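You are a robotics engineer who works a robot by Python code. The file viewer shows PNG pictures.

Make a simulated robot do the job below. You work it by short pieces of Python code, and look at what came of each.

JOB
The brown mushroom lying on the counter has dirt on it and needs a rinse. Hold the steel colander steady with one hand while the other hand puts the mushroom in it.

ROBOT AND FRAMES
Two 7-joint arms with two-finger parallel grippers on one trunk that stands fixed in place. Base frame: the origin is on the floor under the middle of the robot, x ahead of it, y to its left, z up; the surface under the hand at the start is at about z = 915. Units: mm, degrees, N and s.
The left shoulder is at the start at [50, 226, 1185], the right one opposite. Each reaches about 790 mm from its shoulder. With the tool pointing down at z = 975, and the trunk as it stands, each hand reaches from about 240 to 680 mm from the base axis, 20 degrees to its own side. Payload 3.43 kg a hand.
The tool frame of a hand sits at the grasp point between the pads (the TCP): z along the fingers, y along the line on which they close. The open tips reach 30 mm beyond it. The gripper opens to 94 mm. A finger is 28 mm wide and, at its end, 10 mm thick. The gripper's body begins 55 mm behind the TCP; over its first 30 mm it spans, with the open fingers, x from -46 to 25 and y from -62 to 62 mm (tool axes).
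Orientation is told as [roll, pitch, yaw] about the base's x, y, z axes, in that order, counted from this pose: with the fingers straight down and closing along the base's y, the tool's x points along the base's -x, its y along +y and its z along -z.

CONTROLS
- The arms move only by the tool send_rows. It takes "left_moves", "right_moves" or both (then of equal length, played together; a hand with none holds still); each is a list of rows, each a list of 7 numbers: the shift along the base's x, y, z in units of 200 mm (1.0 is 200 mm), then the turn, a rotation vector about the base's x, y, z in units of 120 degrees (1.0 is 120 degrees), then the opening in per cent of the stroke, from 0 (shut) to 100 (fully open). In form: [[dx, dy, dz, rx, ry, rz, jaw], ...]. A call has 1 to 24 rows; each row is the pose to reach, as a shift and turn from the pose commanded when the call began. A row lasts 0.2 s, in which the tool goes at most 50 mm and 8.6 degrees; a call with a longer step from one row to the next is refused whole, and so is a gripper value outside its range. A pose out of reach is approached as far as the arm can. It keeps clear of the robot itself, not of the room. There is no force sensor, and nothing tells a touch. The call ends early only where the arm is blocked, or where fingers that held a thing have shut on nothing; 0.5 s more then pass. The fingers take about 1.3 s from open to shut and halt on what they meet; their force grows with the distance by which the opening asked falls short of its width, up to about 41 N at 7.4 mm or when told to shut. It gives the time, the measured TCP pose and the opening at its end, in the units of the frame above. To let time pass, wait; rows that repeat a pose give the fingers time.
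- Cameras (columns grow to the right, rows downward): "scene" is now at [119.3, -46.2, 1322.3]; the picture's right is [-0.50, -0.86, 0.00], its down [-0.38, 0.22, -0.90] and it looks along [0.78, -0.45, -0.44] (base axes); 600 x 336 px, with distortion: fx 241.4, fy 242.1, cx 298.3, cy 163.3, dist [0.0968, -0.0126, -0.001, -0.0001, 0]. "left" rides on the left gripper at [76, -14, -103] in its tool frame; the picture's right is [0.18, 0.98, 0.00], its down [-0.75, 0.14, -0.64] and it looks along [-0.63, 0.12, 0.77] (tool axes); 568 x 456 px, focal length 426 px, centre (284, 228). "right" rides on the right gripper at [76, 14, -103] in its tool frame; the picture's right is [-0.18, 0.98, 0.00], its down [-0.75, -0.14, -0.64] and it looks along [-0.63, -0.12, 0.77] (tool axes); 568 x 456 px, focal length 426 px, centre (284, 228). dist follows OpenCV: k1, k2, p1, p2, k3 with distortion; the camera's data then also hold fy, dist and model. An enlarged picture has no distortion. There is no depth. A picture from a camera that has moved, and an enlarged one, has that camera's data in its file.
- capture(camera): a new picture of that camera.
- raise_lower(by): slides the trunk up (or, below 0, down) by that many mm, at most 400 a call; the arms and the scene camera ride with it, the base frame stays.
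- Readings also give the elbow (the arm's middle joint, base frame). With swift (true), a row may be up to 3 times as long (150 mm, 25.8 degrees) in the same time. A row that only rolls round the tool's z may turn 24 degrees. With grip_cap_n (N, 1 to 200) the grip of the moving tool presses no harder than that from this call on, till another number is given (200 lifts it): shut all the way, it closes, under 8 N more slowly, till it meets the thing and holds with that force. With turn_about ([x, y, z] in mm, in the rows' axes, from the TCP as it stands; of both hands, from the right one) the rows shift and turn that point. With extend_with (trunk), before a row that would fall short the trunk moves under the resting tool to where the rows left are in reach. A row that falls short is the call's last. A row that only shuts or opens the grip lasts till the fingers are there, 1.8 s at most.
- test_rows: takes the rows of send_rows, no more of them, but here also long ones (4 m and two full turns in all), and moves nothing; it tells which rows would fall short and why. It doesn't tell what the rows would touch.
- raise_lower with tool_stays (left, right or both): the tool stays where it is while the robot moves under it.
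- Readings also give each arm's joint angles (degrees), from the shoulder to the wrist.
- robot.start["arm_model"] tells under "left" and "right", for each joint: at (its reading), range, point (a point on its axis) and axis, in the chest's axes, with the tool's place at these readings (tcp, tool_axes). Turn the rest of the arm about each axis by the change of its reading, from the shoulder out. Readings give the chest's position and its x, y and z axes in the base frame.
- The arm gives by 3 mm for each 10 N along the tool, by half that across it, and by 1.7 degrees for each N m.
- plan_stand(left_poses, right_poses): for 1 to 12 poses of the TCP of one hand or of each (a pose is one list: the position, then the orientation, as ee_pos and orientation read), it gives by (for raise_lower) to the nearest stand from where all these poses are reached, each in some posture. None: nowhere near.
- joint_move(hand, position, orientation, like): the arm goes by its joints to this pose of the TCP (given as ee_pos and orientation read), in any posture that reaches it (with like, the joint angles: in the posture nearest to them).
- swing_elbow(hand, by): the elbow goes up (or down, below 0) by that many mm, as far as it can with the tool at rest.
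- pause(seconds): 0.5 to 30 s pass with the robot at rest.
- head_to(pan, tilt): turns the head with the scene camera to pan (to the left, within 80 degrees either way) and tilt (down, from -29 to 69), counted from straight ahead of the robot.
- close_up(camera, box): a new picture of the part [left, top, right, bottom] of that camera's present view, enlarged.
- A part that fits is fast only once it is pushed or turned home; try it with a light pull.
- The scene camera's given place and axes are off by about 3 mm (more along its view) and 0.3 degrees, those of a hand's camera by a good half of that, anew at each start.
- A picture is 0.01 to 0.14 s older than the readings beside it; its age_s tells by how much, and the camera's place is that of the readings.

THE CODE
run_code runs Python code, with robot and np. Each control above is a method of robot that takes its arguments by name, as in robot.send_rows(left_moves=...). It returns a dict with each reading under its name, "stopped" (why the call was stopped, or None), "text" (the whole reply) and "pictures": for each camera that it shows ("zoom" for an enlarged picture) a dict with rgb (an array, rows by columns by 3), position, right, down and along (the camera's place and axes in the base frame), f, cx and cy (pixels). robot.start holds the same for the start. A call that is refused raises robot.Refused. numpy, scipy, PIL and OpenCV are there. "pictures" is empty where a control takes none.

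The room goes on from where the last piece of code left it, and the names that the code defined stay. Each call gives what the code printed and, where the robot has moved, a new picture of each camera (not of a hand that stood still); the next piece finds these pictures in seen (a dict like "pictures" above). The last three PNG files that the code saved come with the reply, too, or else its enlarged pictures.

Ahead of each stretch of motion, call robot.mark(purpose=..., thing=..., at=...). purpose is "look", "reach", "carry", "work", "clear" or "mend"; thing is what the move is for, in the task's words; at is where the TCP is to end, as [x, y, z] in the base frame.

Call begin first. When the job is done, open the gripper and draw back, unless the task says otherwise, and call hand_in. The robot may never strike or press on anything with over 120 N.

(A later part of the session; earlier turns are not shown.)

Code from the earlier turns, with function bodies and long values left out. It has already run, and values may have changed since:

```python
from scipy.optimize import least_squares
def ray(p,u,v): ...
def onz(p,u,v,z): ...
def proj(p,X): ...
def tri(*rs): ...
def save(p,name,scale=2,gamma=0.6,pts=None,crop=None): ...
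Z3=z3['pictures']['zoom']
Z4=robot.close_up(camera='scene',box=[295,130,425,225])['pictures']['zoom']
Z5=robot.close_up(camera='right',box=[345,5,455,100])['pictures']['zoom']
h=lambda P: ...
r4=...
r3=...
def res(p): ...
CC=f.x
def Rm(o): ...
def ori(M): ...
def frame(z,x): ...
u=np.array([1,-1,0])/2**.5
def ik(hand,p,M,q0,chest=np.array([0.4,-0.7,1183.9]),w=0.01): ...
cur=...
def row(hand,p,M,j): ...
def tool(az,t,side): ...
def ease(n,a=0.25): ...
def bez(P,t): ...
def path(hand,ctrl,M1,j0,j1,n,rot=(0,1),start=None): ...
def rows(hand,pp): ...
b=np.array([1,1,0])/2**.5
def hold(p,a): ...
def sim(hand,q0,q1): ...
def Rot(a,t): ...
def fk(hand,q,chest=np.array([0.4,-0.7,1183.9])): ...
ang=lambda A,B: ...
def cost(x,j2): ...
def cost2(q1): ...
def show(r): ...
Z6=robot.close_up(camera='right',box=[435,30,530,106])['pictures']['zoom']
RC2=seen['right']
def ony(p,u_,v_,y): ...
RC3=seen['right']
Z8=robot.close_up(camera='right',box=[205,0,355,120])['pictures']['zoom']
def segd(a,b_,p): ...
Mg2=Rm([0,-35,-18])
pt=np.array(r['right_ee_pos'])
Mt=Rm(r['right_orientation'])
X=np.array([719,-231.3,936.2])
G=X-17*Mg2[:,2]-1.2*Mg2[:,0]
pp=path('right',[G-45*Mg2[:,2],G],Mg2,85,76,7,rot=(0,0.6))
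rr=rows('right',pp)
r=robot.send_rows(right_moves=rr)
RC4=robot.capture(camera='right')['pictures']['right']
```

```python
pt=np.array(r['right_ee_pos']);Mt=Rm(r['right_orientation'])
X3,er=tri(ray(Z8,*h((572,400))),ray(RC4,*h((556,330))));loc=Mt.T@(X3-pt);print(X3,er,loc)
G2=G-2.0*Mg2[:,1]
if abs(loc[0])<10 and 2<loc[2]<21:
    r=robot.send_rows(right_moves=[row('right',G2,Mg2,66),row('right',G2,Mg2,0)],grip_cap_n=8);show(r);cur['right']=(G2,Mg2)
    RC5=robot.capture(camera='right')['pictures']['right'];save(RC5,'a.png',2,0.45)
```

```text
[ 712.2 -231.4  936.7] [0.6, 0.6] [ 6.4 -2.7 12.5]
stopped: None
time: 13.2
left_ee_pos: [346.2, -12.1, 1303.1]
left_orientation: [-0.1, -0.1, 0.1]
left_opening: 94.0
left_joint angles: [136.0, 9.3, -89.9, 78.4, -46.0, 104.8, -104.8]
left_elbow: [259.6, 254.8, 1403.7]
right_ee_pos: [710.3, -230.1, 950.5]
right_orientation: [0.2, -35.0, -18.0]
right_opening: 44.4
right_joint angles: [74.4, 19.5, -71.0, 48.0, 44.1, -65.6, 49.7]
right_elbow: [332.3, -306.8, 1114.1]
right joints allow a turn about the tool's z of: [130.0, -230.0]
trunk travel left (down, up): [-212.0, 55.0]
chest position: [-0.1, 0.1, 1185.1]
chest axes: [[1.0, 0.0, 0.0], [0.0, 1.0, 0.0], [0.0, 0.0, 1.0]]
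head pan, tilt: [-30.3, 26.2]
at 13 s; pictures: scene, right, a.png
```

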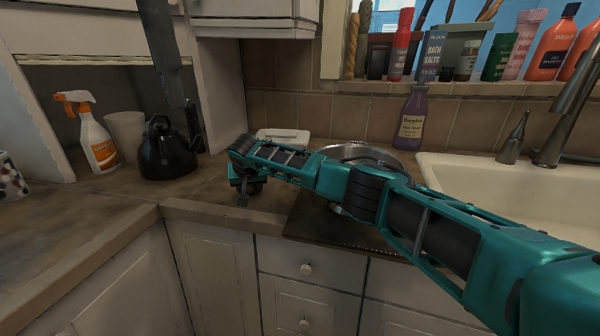

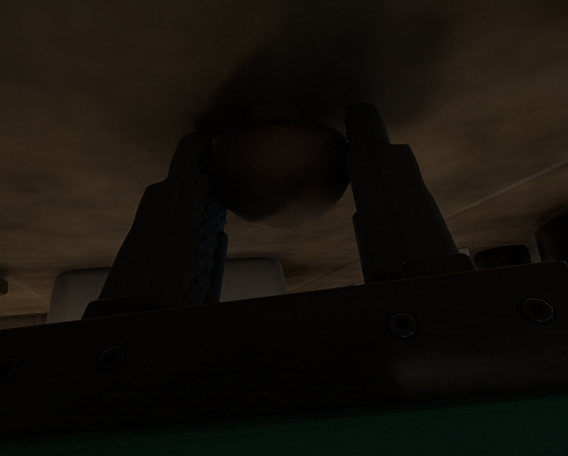

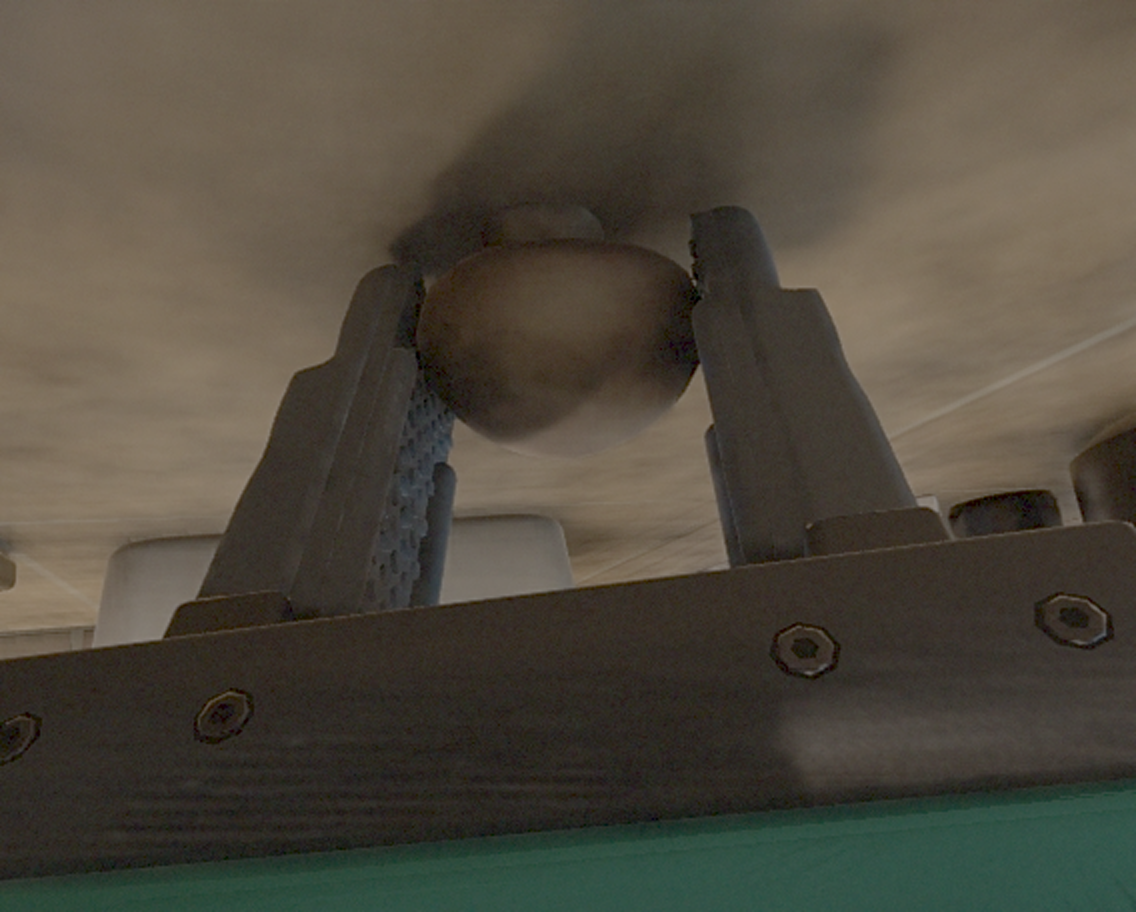

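```python
def fitcirc(obsv,x0):
    def res(p):
        out=[]
        for Z,rr_ in obsv:
            for q in rr_:
                P=onz(Z,*q,p[2]);out.append(np.hypot(*(P[:2]-p[:2]))-p[3])
        return np.array(out)
    f=least_squares(res,x0);return f.x,np.abs(f.fun).max()
r2=h([(250,5),(205,75),(192,140),(210,215),(270,278),(350,311),(450,331),(530,335),(650,320),(750,280),(840,218),(895,150),(915,75),(897,5)])
print('rim right views',fitcirc([(Z3,r3),(RC2,r2)],CC),'all',fitcirc([(Z3,r3),(RC2,r2),(Z4,r4)],CC))
print('floor',fitcirc([(Z3,h([(383,395),(420,298),(525,248),(630,288),(676,385),(630,482),(525,521),(425,487)])),(RC2,h([(420,10),(470,43),(525,54),(590,40),(638,4)]))],[521,-451,947,50]))
hp=np.array([[x,y,z] for x,y,z in [(14,40,28),(-14,40,28),(14,-40,28),(-14,-40,28),(10,0,40),(25,62,-55),(25,-62,-55),(-46,62,-55),(-46,-62,-55),(80,0,-92),(80,30,-92),(102,0,-112),(102,30,-112),(90,15,-100)]],float)
th=np.linspace(0,2*np.pi,360)
obs=np.vstack([np.stack([CC[0]+k*np.cos(th),CC[1]+k*np.sin(th),1055+0*th],1) for k in (113,122)]+[[[437,-330,1053],[417,-345,1053],[401,-364,1053]]])
def clear(p,M): return np.linalg.norm((p+hp@M.T)[:,None]-obs[None],axis=2).min()
Mp=Rm([0,-10,5]);H=np.array([535,-440,1145.])
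pp=path('right',[[705,-230,1090],[650,-300,1160],H],Mp,0,0,14,rot=(0.2,1));rr=rows('right',pp)
q=np.array(r['right_joint angles'])
for p,M,j in pp:
    q,e=ik('right',p,M,q);P=fk('right',q)[2]
    print(p,round(clear(p,M)),q,P[3],round(min(min(segd(P[4],P[5],o),segd(P[3],P[4],o)) for o in obs[::3])))
print(robot.test_rows(right_moves=rr+[row('right',[530,-451,988],Mp,0)])['text'],clear(np.array([532,-451,986]),Mp))
```

```text
rim right views (array([ 519.4, -451.6, 1054.9,  120.2]), np.float64(3.8180214301487894)) all (array([ 521. , -451. , 1054.9,  121.5]), np.float64(7.9376221559769675))
floor (array([ 523.1, -451.6,  944.7,   53.5]), np.float64(1.3336173613490416))
right 14 rows; max step 33.7 mm 3.7 deg
[ 709.7 -230.5  958.3] 113 [ 75.1  19.8 -70.8  48.9  44.4 -66.8  49.7] [ 334.6 -311.4 1115.2] 73
[ 708.2 -231.4  979.3] 101 [ 76.7  20.7 -70.3  50.9  45.1 -69.3  49.5] [ 335.  -316.3 1123.8] 81
[ 704.3 -235.1 1009.2] 86 [ 79.   22.4 -69.5  53.9  46.3 -72.9  49. ] [ 334.5 -324.7 1135.9] 95
[ 697.  -243.  1041.1] 76 [ 81.7  24.4 -68.2  56.3  49.  -77.   46.2] [ 332.9 -334.9 1150. ] 112
[ 686.2 -255.6 1070.4] 76 [ 84.4  26.6 -66.6  57.5  53.1 -81.5  40.9] [ 329.8 -345.8 1164.3] 131
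[ 671.8 -272.8 1095.5] 77 [ 86.6  29.4 -65.   59.   56.9 -86.   35.9] [ 324.  -359.7 1176. ] 147
[ 654.4 -293.9 1115.3] 58 [ 88.2  32.8 -63.6  60.8  60.5 -90.2  31.2] [ 315.7 -375.8 1184.7] 156
[ 635.1 -317.5 1129.6] 48 [ 89.4  36.5 -62.3  62.6  63.9 -94.1  26.6] [ 305.2 -392.9 1190.4] 164
[ 614.7 -342.6 1139.1] 49 [ 90.1  40.4 -61.2  64.2  67.  -97.7  22. ] [ 293.1 -409.9 1193.9] 171
[ 593.6 -368.4 1144.5] 48 [  90.5   44.3  -60.3   65.4   69.9 -100.9   17.4] [ 280.  -426.  1195.6] 178
[ 572.3 -394.5 1146.8] 61 [  90.6   48.   -59.7   66.1   72.4 -103.9   12.5] [ 266.2 -440.7 1196.2] 184
[ 553.1 -418.  1146.7] 71 [  90.6   51.3  -59.3   66.4   74.4 -106.4    7.9] [ 253.6 -452.8 1196.2] 190
[ 539.8 -434.2 1145.6] 80 [  90.5   53.5  -59.1   66.4   75.5 -108.     4.6] [ 244.8 -460.4 1195.9] 193
[ 535. -440. 1145.] 84 [  90.5   54.3  -59.1   66.3   75.9 -108.5    3.4] [ 241.7 -462.9 1195.8] 195
every row is in reach 21.749806016963948
at 13 s; pictures: scene
```

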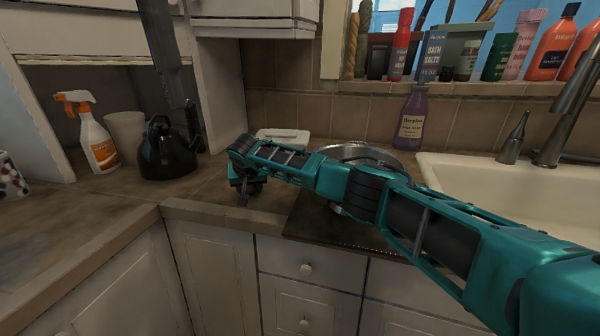

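```python
H=np.array([535,-446,1148.])
robot.mark(purpose='carry',thing='brown mushroom',at=H.tolist())
pp=path('right',[[705,-230,1090],[650,-300,1165],H],Mp,0,0,14,rot=(0.2,1));rr=rows('right',pp)
r=robot.send_rows(right_moves=rr);show(r);cur['right']=(H,Mp)
RC6=robot.capture(camera='right')['pictures']['right'];save(RC6,'a.png',2,0.5)
Z10=robot.close_up(camera='scene',box=[322,172,382,210])['pictures']['zoom'];save(Z10,'b.png',2,0.7)
```

```text
right 14 rows; max step 34.3 mm 3.7 deg
stopped: None
time: 16.4
left_ee_pos: [346.3, -12.2, 1303.1]
left_orientation: [-0.1, -0.1, 0.1]
left_opening: 94.0
left_joint angles: [136.0, 9.3, -89.9, 78.3, -46.0, 104.9, -104.9]
left_elbow: [257.8, 254.5, 1402.6]
right_ee_pos: [533.7, -447.6, 1147.9]
right_orientation: [-0.1, -10.0, 4.8]
right_opening: 44.4
right_joint angles: [91.3, 54.7, -60.1, 65.2, 76.2, -108.2, 2.4]
right_elbow: [237.3, -464.1, 1199.1]
right joints allow a turn about the tool's z of: [170.0, -170.0]
trunk travel left (down, up): [-212.0, 55.0]
chest position: [0.3, -0.3, 1184.8]
chest axes: [[1.0, 0.0, 0.0], [0.0, 1.0, 0.0001], [0.0, -0.0001, 1.0]]
head pan, tilt: [-30.3, 26.2]
at 16 s; pictures: scene, right, a.png, b.png
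```

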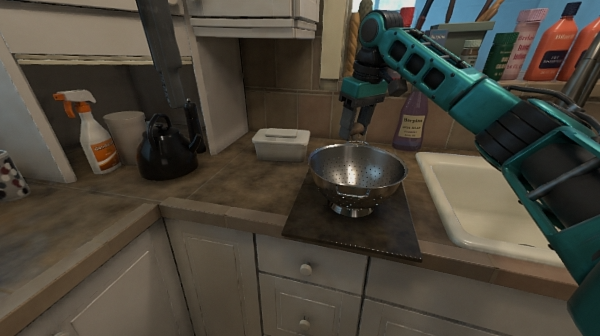

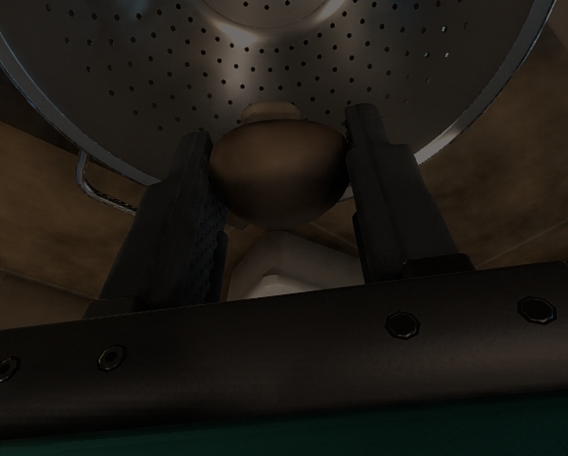

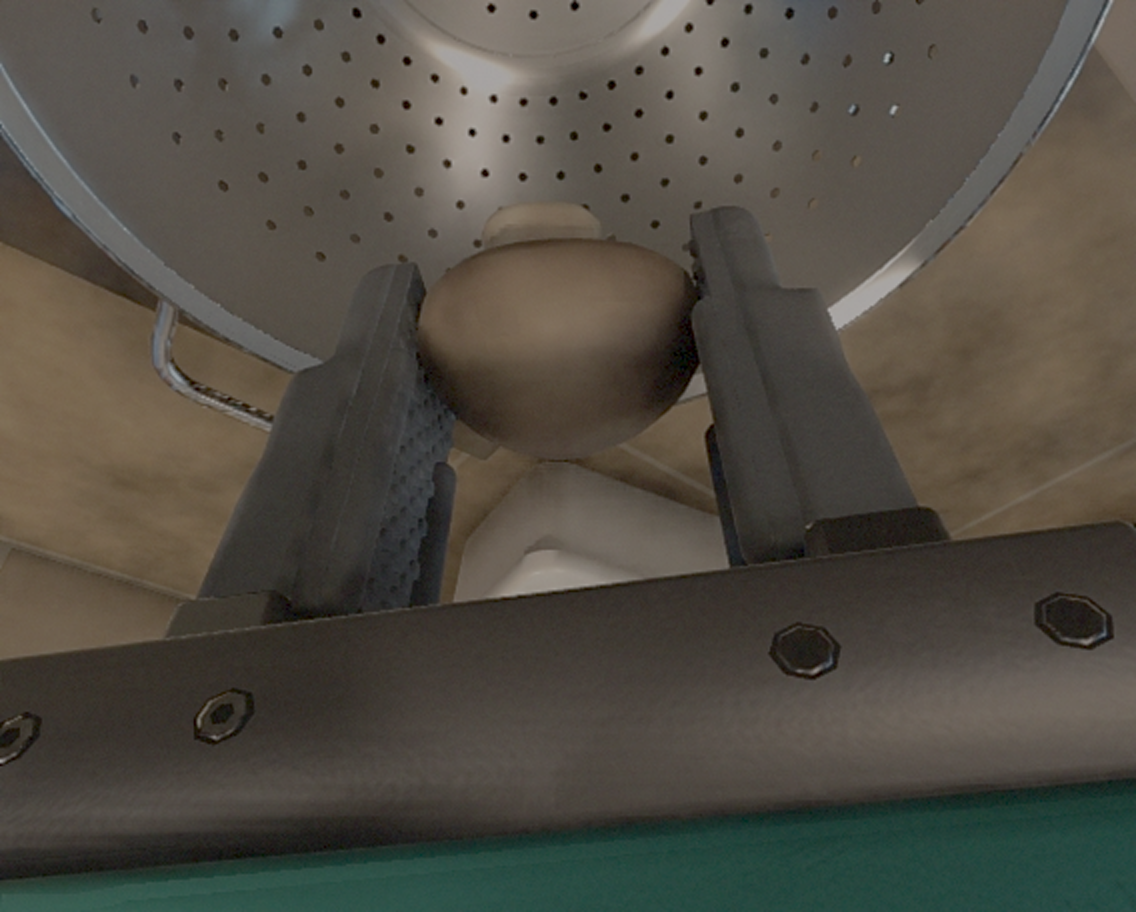

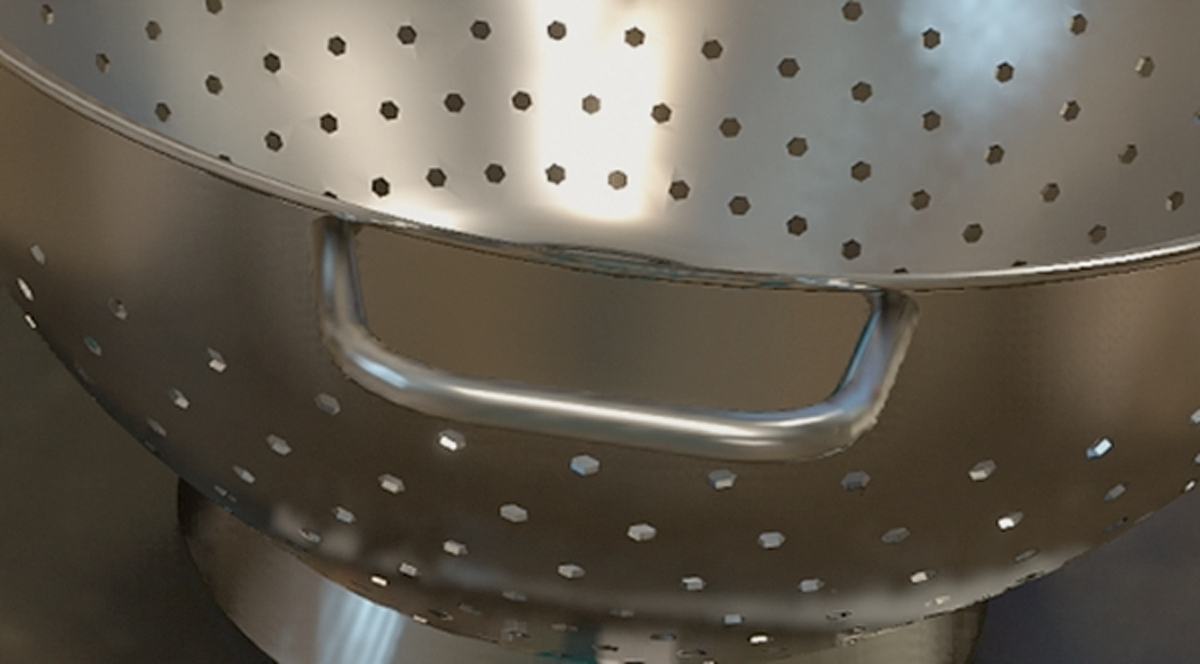

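```python
HB=np.array([417.5,-346.5,1050.])
Mh=hold(24,19)
preL=HB-(14+60)*Mh[:,2]
pp=path('left',[preL-110*Mh[:,2],preL],Mh,100,45,15,rot=(0,0.95));rr=rows('left',pp)
q=np.array(r['left_joint angles'])
for p,M,j in pp+[(HB-14*Mh[:,2],Mh,45)]:
    q,e=ik('left',p,M,q);P=fk('left',q)[2]
    print(p,round(e,1),q,P[3],P[5],p+M@[102,-14,-115])
print(robot.test_rows(left_moves=rr+[row('left',HB-k*Mh[:,2],Mh,45) for k in (55,35,20,14,8)])['text'])
```

```text
left 15 rows; max step 29.1 mm 6.3 deg
[ 346.2  -16.4 1298.8] 0.0 [ 135.8    9.7  -89.8   79.3  -46.   103.3 -103.8] [ 261.5  256.4 1401. ] [ 345.3  -12.1 1488.7] [ 243.8  -28.8 1413.6]
[ 346.4  -28.4 1286.6] 0.0 [ 134.7   10.4  -89.7   82.   -46.6   98.2 -101. ] [ 265.4  259.8 1396.6] [ 343.7  -13.  1476. ] [ 243.3  -36.7 1401.2]
[ 346.8  -46.3 1268.9] 0.0 [133.   11.1 -89.8  86.  -47.9  90.6 -96.9] [ 271.2  263.9 1389.9] [ 340.9  -14.6 1456.1] [ 242.5  -48.5 1382.6]
[ 347.6  -67.1 1248.6] 0.0 [131.1  11.7 -90.3  90.4 -50.3  81.7 -92.2] [ 277.8  267.1 1381.9] [ 337.4  -17.1 1431.7] [ 241.7  -62.3 1360.8]
[ 348.8  -88.1 1228.5] 0.0 [129.2  12.  -91.3  94.5 -53.6  72.4 -87.2] [ 284.3  268.2 1374. ] [ 333.5  -20.6 1405.5] [ 240.9  -76.8 1338.3]
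[ 350.4 -109.4 1208.7] 0.0 [127.5  11.6 -92.9  98.2 -57.8  63.  -81.6] [ 290.3  266.6 1366.7] [ 329.4  -25.2 1377.7] [ 240.4  -91.8 1315.5]
[ 352.5 -131.  1189.2] 0.0 [126.2  10.7 -95.4 101.2 -63.3  53.4 -75.1] [ 295.5  261.6 1360.7] [ 325.2  -31.3 1348.6] [ 240.1 -107.6 1292.4]
[ 355.1 -152.9 1170.1] 0.0 [125.3   8.9 -98.7 103.6 -70.4  43.5 -66.9] [ 299.5  252.4 1356.8] [ 321.1  -39.  1318.4] [ 240.2 -124.1 1269.1]
[ 358.5 -175.1 1151.6] 0.0 [ 125.     6.1 -102.8  105.   -80.7   33.9  -55.2] [ 302.1  237.9 1354.7] [ 317.3  -48.5 1287.2] [ 240.8 -141.5 1245.7]
[ 362.6 -197.7 1133.7] 0.0 [ 121.2    3.3 -104.2  105.3  -99.1   29.4  -37.8] [ 313.3  222.9 1337.4] [ 314.   -60.  1255.3] [ 242.2 -160.  1222.5]
[ 367.8 -220.7 1116.6] 0.0 [ 111.8    1.2 -101.3  104.2 -119.7   32.5  -23.7] [ 334.2  211.5 1293.3] [ 311.6  -73.8 1223.1] [ 244.5 -179.6 1199.8]
[ 374.3 -244.1 1100.8] 0.0 [ 102.1   -1.4  -98.7  101.8 -136.    36.1  -15.4] [ 347.5  197.6 1244.5] [ 310.3  -89.9 1191.4] [ 248.  -200.2 1177.9]
[ 381.4 -264.9 1088.3] 0.0 [  94.2   -4.1  -97.    98.3 -148.1   37.9  -10.7] [ 351.4  183.3 1203.5] [ 310.5 -105.9 1164.4] [ 252.5 -219.2 1160. ]
[ 387.1 -279.2 1080.9] 0.0 [  92.    -6.5  -97.2   94.5 -150.6   37.   -10.2] [ 349.9  170.7 1191.8] [ 314.8 -119.4 1153.9] [ 257.7 -233.2 1151.4]
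[ 389.3 -284.3 1078.5] 0.0 [  91.7   -7.4  -97.4   93.  -150.6   36.4  -10.5] [ 349.   165.9 1190.3] [ 317.1 -124.4 1151.5] [ 260.  -238.3 1149. ]
[ 412.2 -334.7 1055.4] 0.0 [  89.5  -17.3 -100.1   75.7 -148.5   29.   -13.5] [ 334.5  115.5 1177.7] [ 339.9 -174.9 1128.4] [ 282.8 -288.8 1125.9]
every row is in reach
at 16 s; pictures: scene
```

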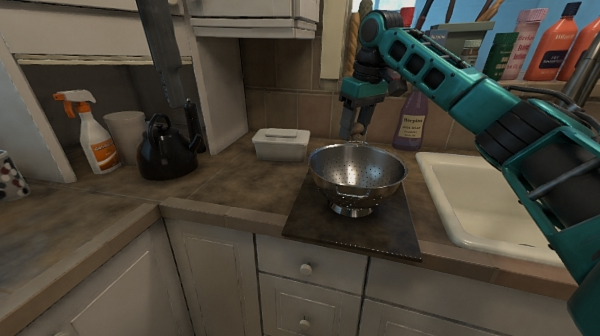

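```python
robot.mark(purpose='reach',thing='steel colander',at=(HB-14*Mh[:,2]).tolist())
r=robot.send_rows(left_moves=rr);show(r);cur['left']=(preL,Mh)
LC1=robot.capture(camera='left')['pictures']['left']
save(LC1,'a.png',2,0.7,pts=proj(LC1,np.vstack([[HB+k*b for k in np.arange(-20,21,2.)],obs[360+90:360+180]])))
```

```text
stopped: None
time: 19.8
left_ee_pos: [389.3, -285.6, 1077.7]
left_orientation: [-66.9, 7.3, 27.4]
left_opening: 42.5
left_joint angles: [96.6, -8.4, -101.6, 92.5, -151.6, 33.6, -3.5]
left_elbow: [345.9, 163.1, 1215.6]
right_ee_pos: [534.1, -447.5, 1147.9]
right_orientation: [-0.1, -10.1, 4.7]
right_opening: 44.4
right_joint angles: [91.5, 54.6, -60.1, 65.1, 76.1, -108.3, 2.4]
right_elbow: [237.7, -464.0, 1199.7]
left joints allow a turn about the tool's z of: [200.0, -160.0]
trunk travel left (down, up): [-212.0, 55.0]
chest position: [-0.6, 0.4, 1185.2]
chest axes: [[1.0, 0.0, 0.0], [0.0, 1.0, 0.0001], [0.0, -0.0001, 1.0]]
head pan, tilt: [-30.3, 26.2]
at 20 s; pictures: scene, left, a.png
```

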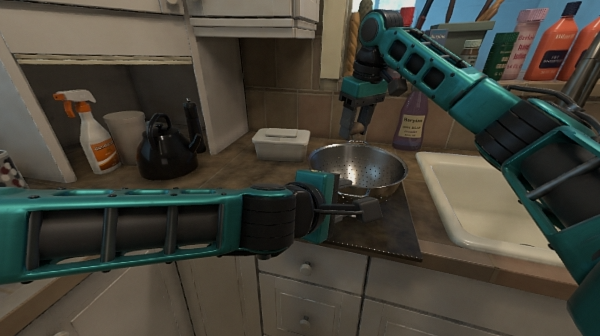

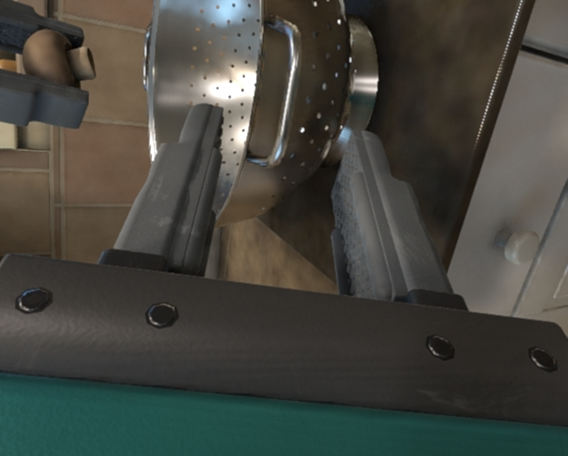

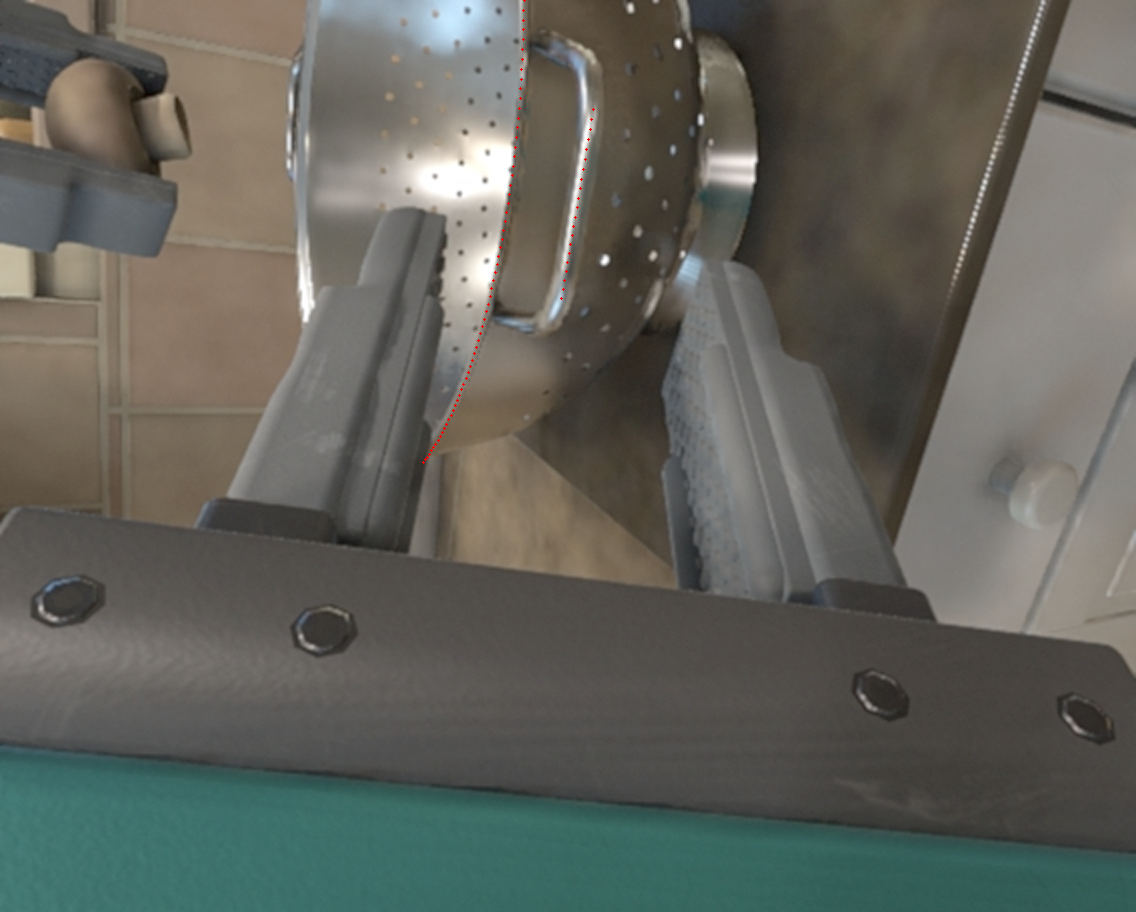

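```python
Z11=robot.close_up(camera='left',box=[170,0,400,185])['pictures']['zoom'];save(Z11,'a.png',2,0.7)
Z12=robot.close_up(camera='left',box=[0,5,150,135])['pictures']['zoom']
pr=np.array(r['right_ee_pos']);Mr=Rm(r['right_orientation'])
save(Z12,'b.png',2,0.7,pts=proj(Z12,np.array([pr+Mr@[x,y,30] for x in np.arange(-14,14.1,1) for y in (22.2,-22.2)])))
pt=np.array(r['left_ee_pos']);Mt=Rm(r['left_orientation'])
for q,y in (((446,216),-21.25),((700,265),21.25),((664,385),21.25)):
    o,d=ray(LC1,*h(q));o=Mt.T@(o-pt);d=Mt.T@d;print(o+d*(y-o[1])/d[1])
c1=tri(ray(LC1,*h((547,318))),ray(Z5,*h((875,460))),ray(Z10,*h((365,362))));c2=tri(ray(LC1,*h((582,58))),ray(Z5,*h((530,162))),ray(Z10,*h((835,425))));print(c1,c2)
def plane(Z,qa_,qb_):
    o,d1=ray(Z,*h(qa_));_,d2=ray(Z,*h(qb_));n=np.cross(d1,d2);n/=np.linalg.norm(n);return n,n@o
PL=[plane(LC1,(587,110),(561,285)),plane(Z5,(650,226),(800,352)),plane(Z10,(470,398),(720,433))]
mid=(c1[0]+c2[0])/2
for S in ((0,1),(1,2),(0,1,2)):
    print(S,np.linalg.lstsq(np.array([PL[i][0] for i in S]+[b]),np.array([PL[i][1] for i in S]+[b@mid]),rcond=None)[0])
print('gap bar-rim',np.linalg.norm(onz(Z5,*h((722,287)),1051)[:2]-onz(Z5,*h((500,545)),1055)[:2]))
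```

```text
[ 42.3 -21.2 -34.5]
[ 6.3 21.3 40.7]
[-20.4  21.3  39.1]
(array([ 437. , -330.1, 1049.9]), [1.5, 4.1, 3.5]) (array([ 399. , -364.8, 1053.7]), [3.1, 1.4, 2.3])
(0, 1) [ 416.1 -345.6 1051.8]
(1, 2) [ 416.2 -345.7 1049.7]
(0, 1, 2) [ 416.1 -345.6 1050.9]
gap bar-rim 27.42627186540221
at 20 s; pictures: a.png, b.png
```

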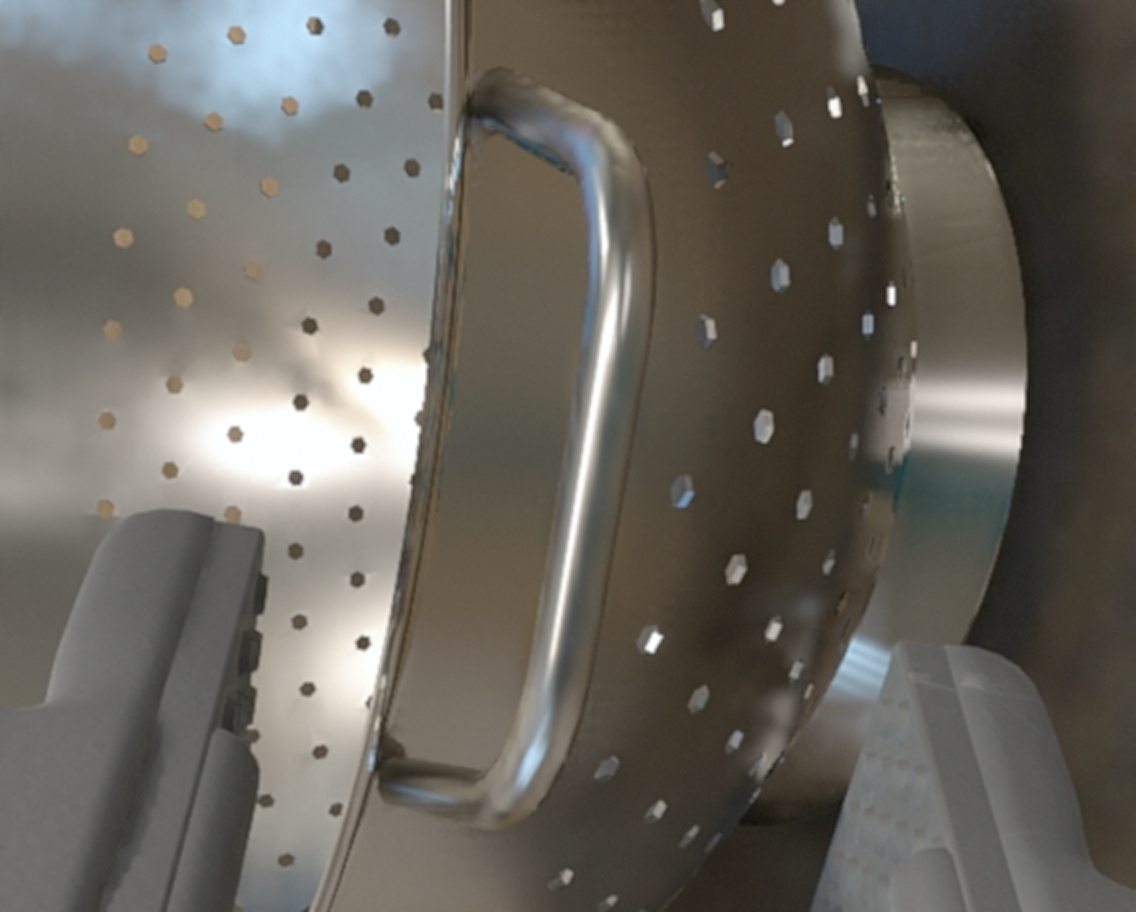

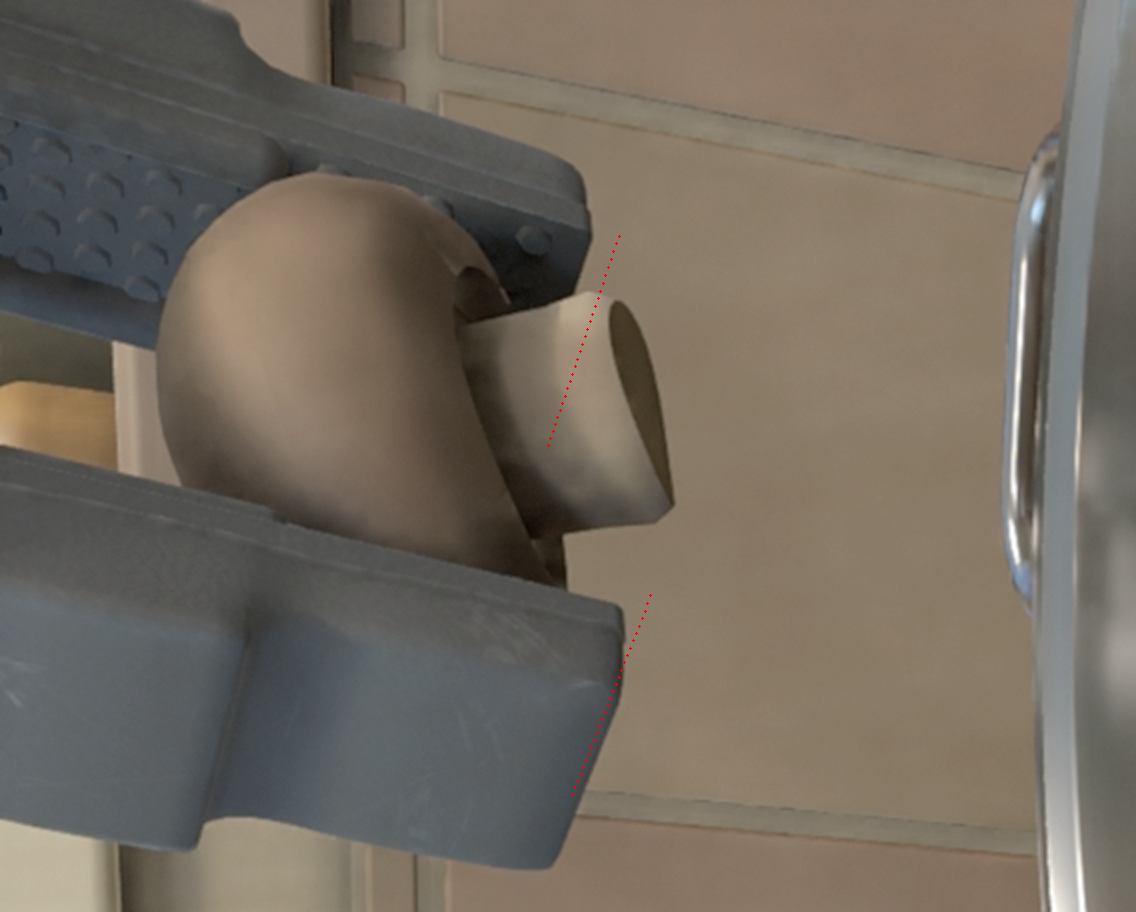

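```python
def loc_at(Z,q,z,pt,Mt):
    o,d=ray(Z,*h(q));o=Mt.T@(o-pt);d=Mt.T@d;return o+d*(z-o[2])/d[2]
print('left tips',loc_at(Z11,(264,533),29,pt,Mt),loc_at(Z11,(897,645),29,pt,Mt))
print('right tips',loc_at(RC6,(417,266),29,pr,Mr),loc_at(RC6,(690,216),29,pr,Mr))
HB=np.array([416.1,-345.6,1051.8]);print('bar in left tool frame',Mt.T@(HB-pt))
ring=np.stack([CC[0]+121.5*np.cos(th),CC[1]+121.5*np.sin(th),1055+0*th],1)
for k in (13,15,17,19):
    P=HB-k*Mh[:,2]
    tips=np.array([P+Mh@[x,-y,30] for x in np.linspace(-14,14,8) for y in np.linspace(3,32,30)])
    print(k,np.linalg.norm(tips[:,None]-ring[None],axis=2).min())
# mushroom's lowest point in the right hand
o,d=ray(Z12,*h((674,503)))
for y in (-5,0,5):
    oo=Mr.T@(o-pr);dd=Mr.T@d;x=oo+dd*(y-oo[1])/dd[1];print('stem low',x,(Mr@x)[2])
```

```text
left tips [ 12.5 -25.3  29. ] [12.5 18.7 29. ]
right tips [ 13.2 -23.4  29. ] [13.6 23.1 29. ]
bar in left tool frame [ 0.5 -1.7 70.6]
13 2.9488602693311643
15 4.860780098333147
17 6.8233854823439355
19 8.764133005212505
stem low [-0.7 -5.  37.5] -36.82478456664081
stem low [ 4.1  0.  36. ] -36.14635575423539
stem low [ 8.9  5.  34.4] -35.467926941829944
at 20 s; pictures: none, as the robot has not moved
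```

```python
HB=np.array([416.1,-345.6,1048.5]);GL=HB-16*Mh[:,2]
robot.mark(purpose='reach',thing='steel colander',at=GL.tolist())
rr=rows('left',path('left',[GL],Mh,45,32,5))
r=robot.send_rows(left_moves=rr);show(r);cur['left']=(GL,Mh)
Z13=robot.close_up(camera='left',box=[150,40,430,290])['pictures']['zoom'];save(Z13,'a.png',2,0.7)
```

```text
left 5 rows; max step 13.7 mm 0.0 deg
stopped: None
time: 21.1
left_ee_pos: [410.0, -331.8, 1053.8]
left_orientation: [-67.1, 7.8, 27.3]
left_opening: 31.4
left_joint angles: [93.0, -17.6, -103.7, 76.5, -150.0, 27.3, -6.7]
left_elbow: [336.5, 112.4, 1196.1]
right_ee_pos: [534.1, -447.4, 1147.9]
right_orientation: [-0.1, -10.0, 4.7]
right_opening: 44.4
right_joint angles: [91.4, 54.6, -60.1, 65.1, 76.1, -108.3, 2.4]
right_elbow: [237.7, -464.0, 1199.7]
left joints allow a turn about the tool's z of: [200.0, -110.0]
trunk travel left (down, up): [-212.0, 55.0]
chest position: [-0.6, 0.5, 1185.2]
chest axes: [[1.0, 0.0, 0.0], [0.0, 1.0, 0.0], [0.0, 0.0, 1.0]]
head pan, tilt: [-30.3, 26.2]
at 21 s; pictures: scene, left, a.png
```

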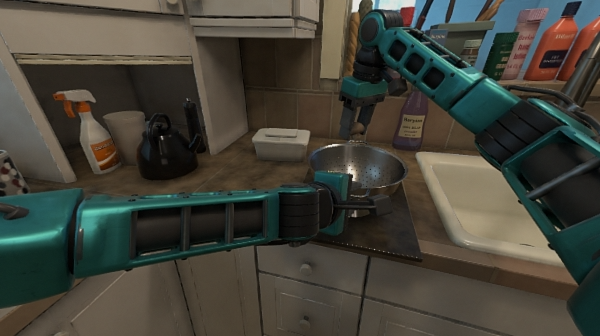

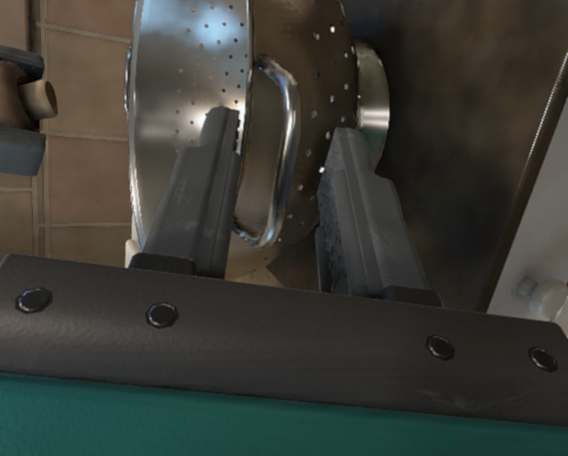

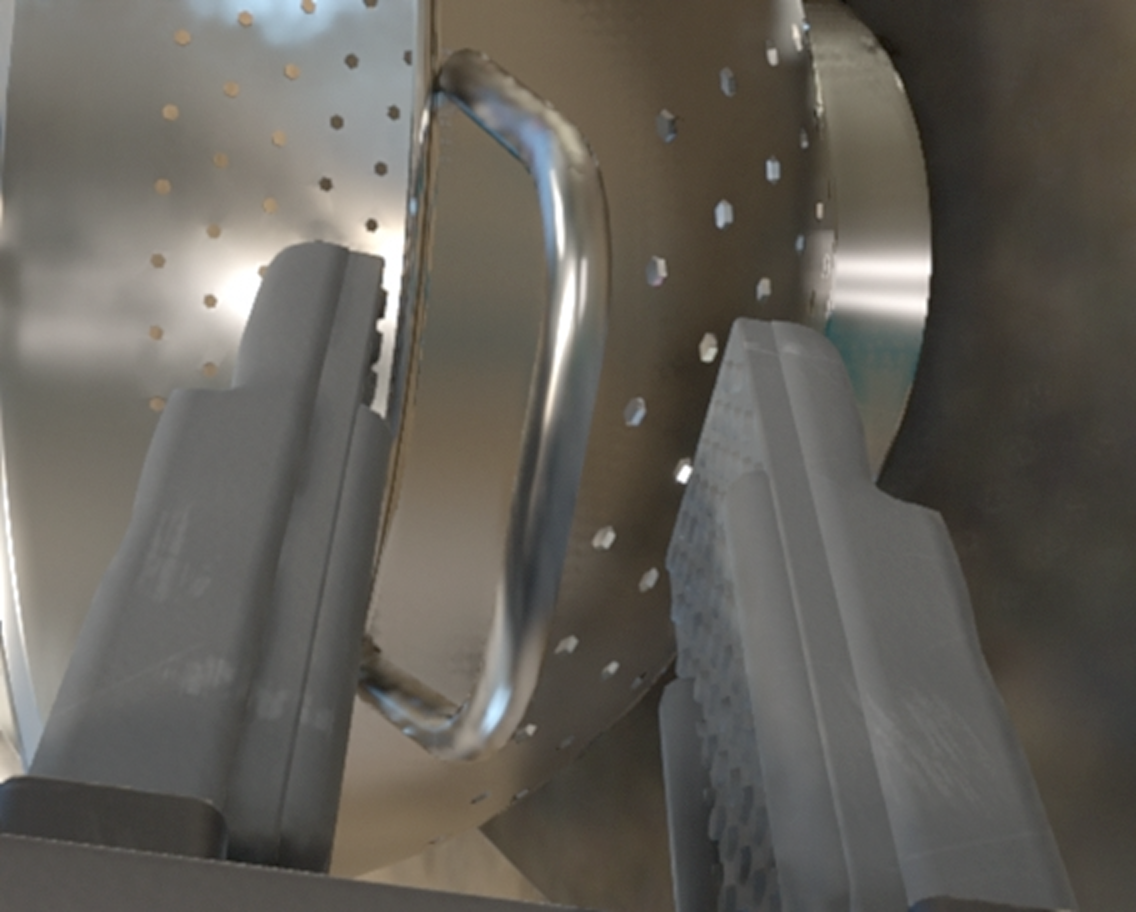

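```python
robot.mark(purpose='work',thing='steel colander',at=GL.tolist())
before=robot.close_up(camera='scene',box=[295,115,425,225])['pictures']['zoom']
r=robot.send_rows(left_moves=[row('left',GL,Mh,0)],grip_cap_n=20);show(r)
Z14=robot.close_up(camera='left',box=[150,40,430,290])['pictures']['zoom'];save(Z14,'a.png',2,0.7)
after=robot.close_up(camera='scene',box=[295,115,425,225])['pictures']['zoom']
save({'rgb':np.hstack([before['rgb'],after['rgb']])},'b.png',2,0.7)
RC7=robot.capture(camera='right')['pictures']['right'];save(RC7,'c.png',2,0.5)
```

```text
stopped: None
time: 22.7
left_ee_pos: [409.6, -331.8, 1053.3]
left_orientation: [-67.0, 7.8, 27.4]
left_opening: 5.4
left_joint angles: [92.9, -17.6, -103.7, 76.6, -150.2, 27.4, -6.6]
left_elbow: [336.5, 112.4, 1196.1]
right_ee_pos: [534.1, -447.4, 1147.9]
right_orientation: [-0.1, -10.0, 4.7]
right_opening: 44.4
right_joint angles: [91.4, 54.6, -60.1, 65.1, 76.1, -108.3, 2.4]
right_elbow: [237.7, -464.0, 1199.7]
left joints allow a turn about the tool's z of: [200.0, -110.0]
trunk travel left (down, up): [-212.0, 55.0]
chest position: [-0.6, 0.5, 1185.2]
chest axes: [[1.0, 0.0, 0.0], [0.0, 1.0, 0.0], [0.0, 0.0, 1.0]]
head pan, tilt: [-30.3, 26.2]
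at 23 s; pictures: scene, left, a.png, c.png
```

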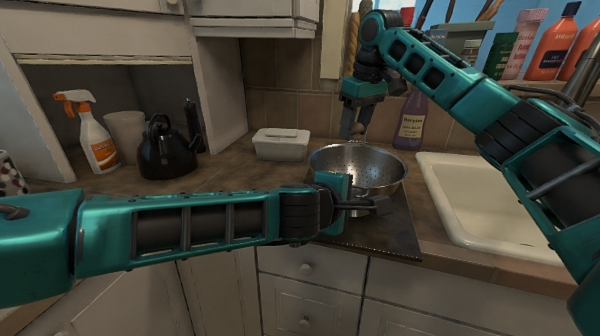

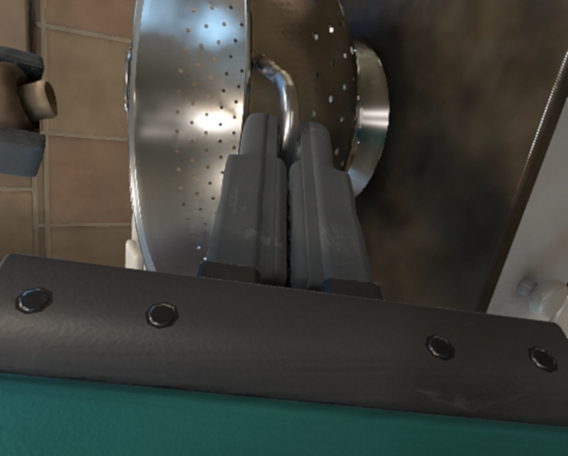

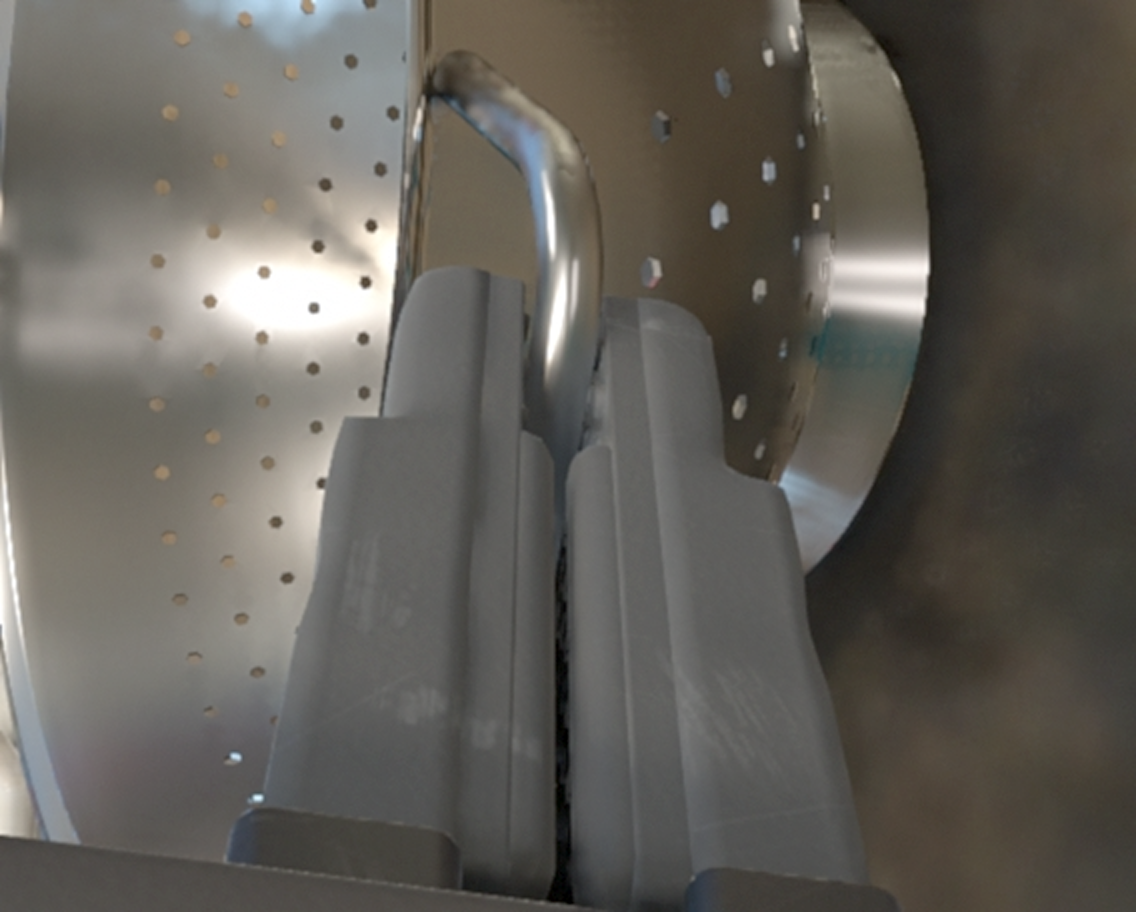

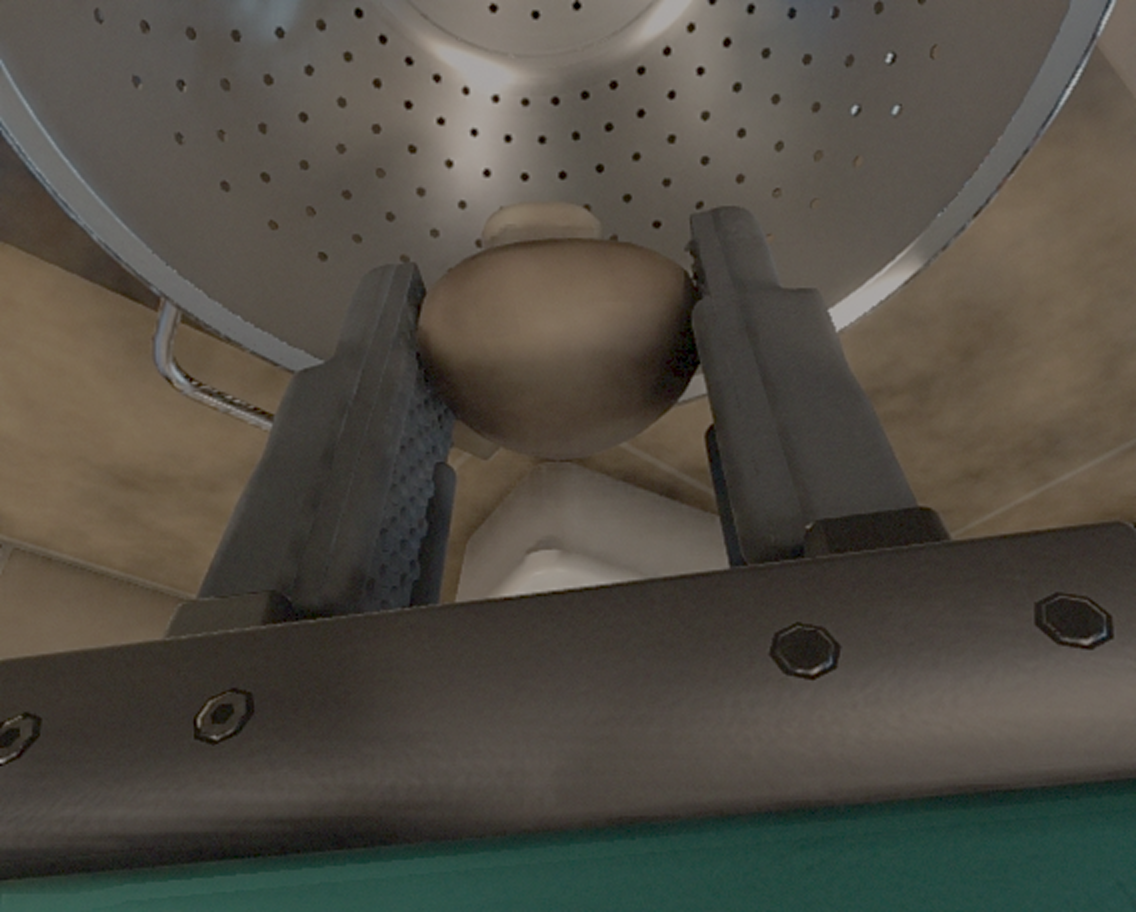

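```python
fl,e=fitcirc([(Z3,h([(383,395),(420,298),(525,248),(630,288),(676,385),(630,482),(525,521),(425,487)])),(RC2,h([(420,10),(470,43),(525,54),(590,40),(638,4)])),(RC7,h([(415,5),(470,42),(535,56),(600,41),(650,5)]))],[521,-451,947,50]);print(fl,e)
print(tri(ray(Z3,*h((534,490))),ray(RC7,*h((535,15))),ray(RC2,*h((541,31)))))
PLc=np.array([531,-451,float(np.clip(fl[2],943,948))+36.5]);print(PLc,clear(PLc,Mp))
robot.mark(purpose='carry',thing='brown mushroom',at=PLc.tolist())
rr=rows('right',path('right',[PLc+[0,0,4]],Mp,0,0,8)+[(PLc,Mp,0)])
t=robot.test_rows(right_moves=rr);print(t['text'])
if 'every row is in reach' in t['text']:
    r=robot.send_rows(right_moves=rr);show(r);cur['right']=(PLc,Mp)
    RC8=robot.capture(camera='right')['pictures']['right'];save(RC8,'a.png',2,0.5)
    save(robot.capture(camera='left')['pictures']['left'],'b.png',1,0.7)
```

```text
[ 519.  -451.3  950.    52. ] 2.862780136493882
(array([ 557.4, -454.9,  950.7]), [1.6, 1.1, 0.6])
[ 531.  -451.   984.5] 20.03470140266576
right 9 rows; max step 24.1 mm 0.0 deg
every row is in reach
stopped: None
time: 24.9
left_ee_pos: [409.7, -331.7, 1053.4]
left_orientation: [-67.0, 7.8, 27.4]
left_opening: 5.4
left_joint angles: [92.9, -17.6, -103.7, 76.5, -150.1, 27.3, -6.7]
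left_elbow: [336.5, 112.4, 1196.1]
right_ee_pos: [530.5, -452.0, 984.5]
right_orientation: [-0.2, -10.1, 4.7]
right_opening: 44.3
right_joint angles: [70.9, 61.1, -63.0, 73.5, 77.4, -86.9, 4.8]
right_elbow: [208.6, -484.0, 1137.1]
right joints allow a turn about the tool's z of: [170.0, -170.0]
trunk travel left (down, up): [-212.0, 55.0]
chest position: [-0.6, 0.5, 1185.3]
chest axes: [[1.0, 0.0, 0.0], [0.0, 1.0, 0.0], [0.0, 0.0, 1.0]]
head pan, tilt: [-30.3, 26.2]
at 25 s; pictures: scene, right, a.png, b.png
```

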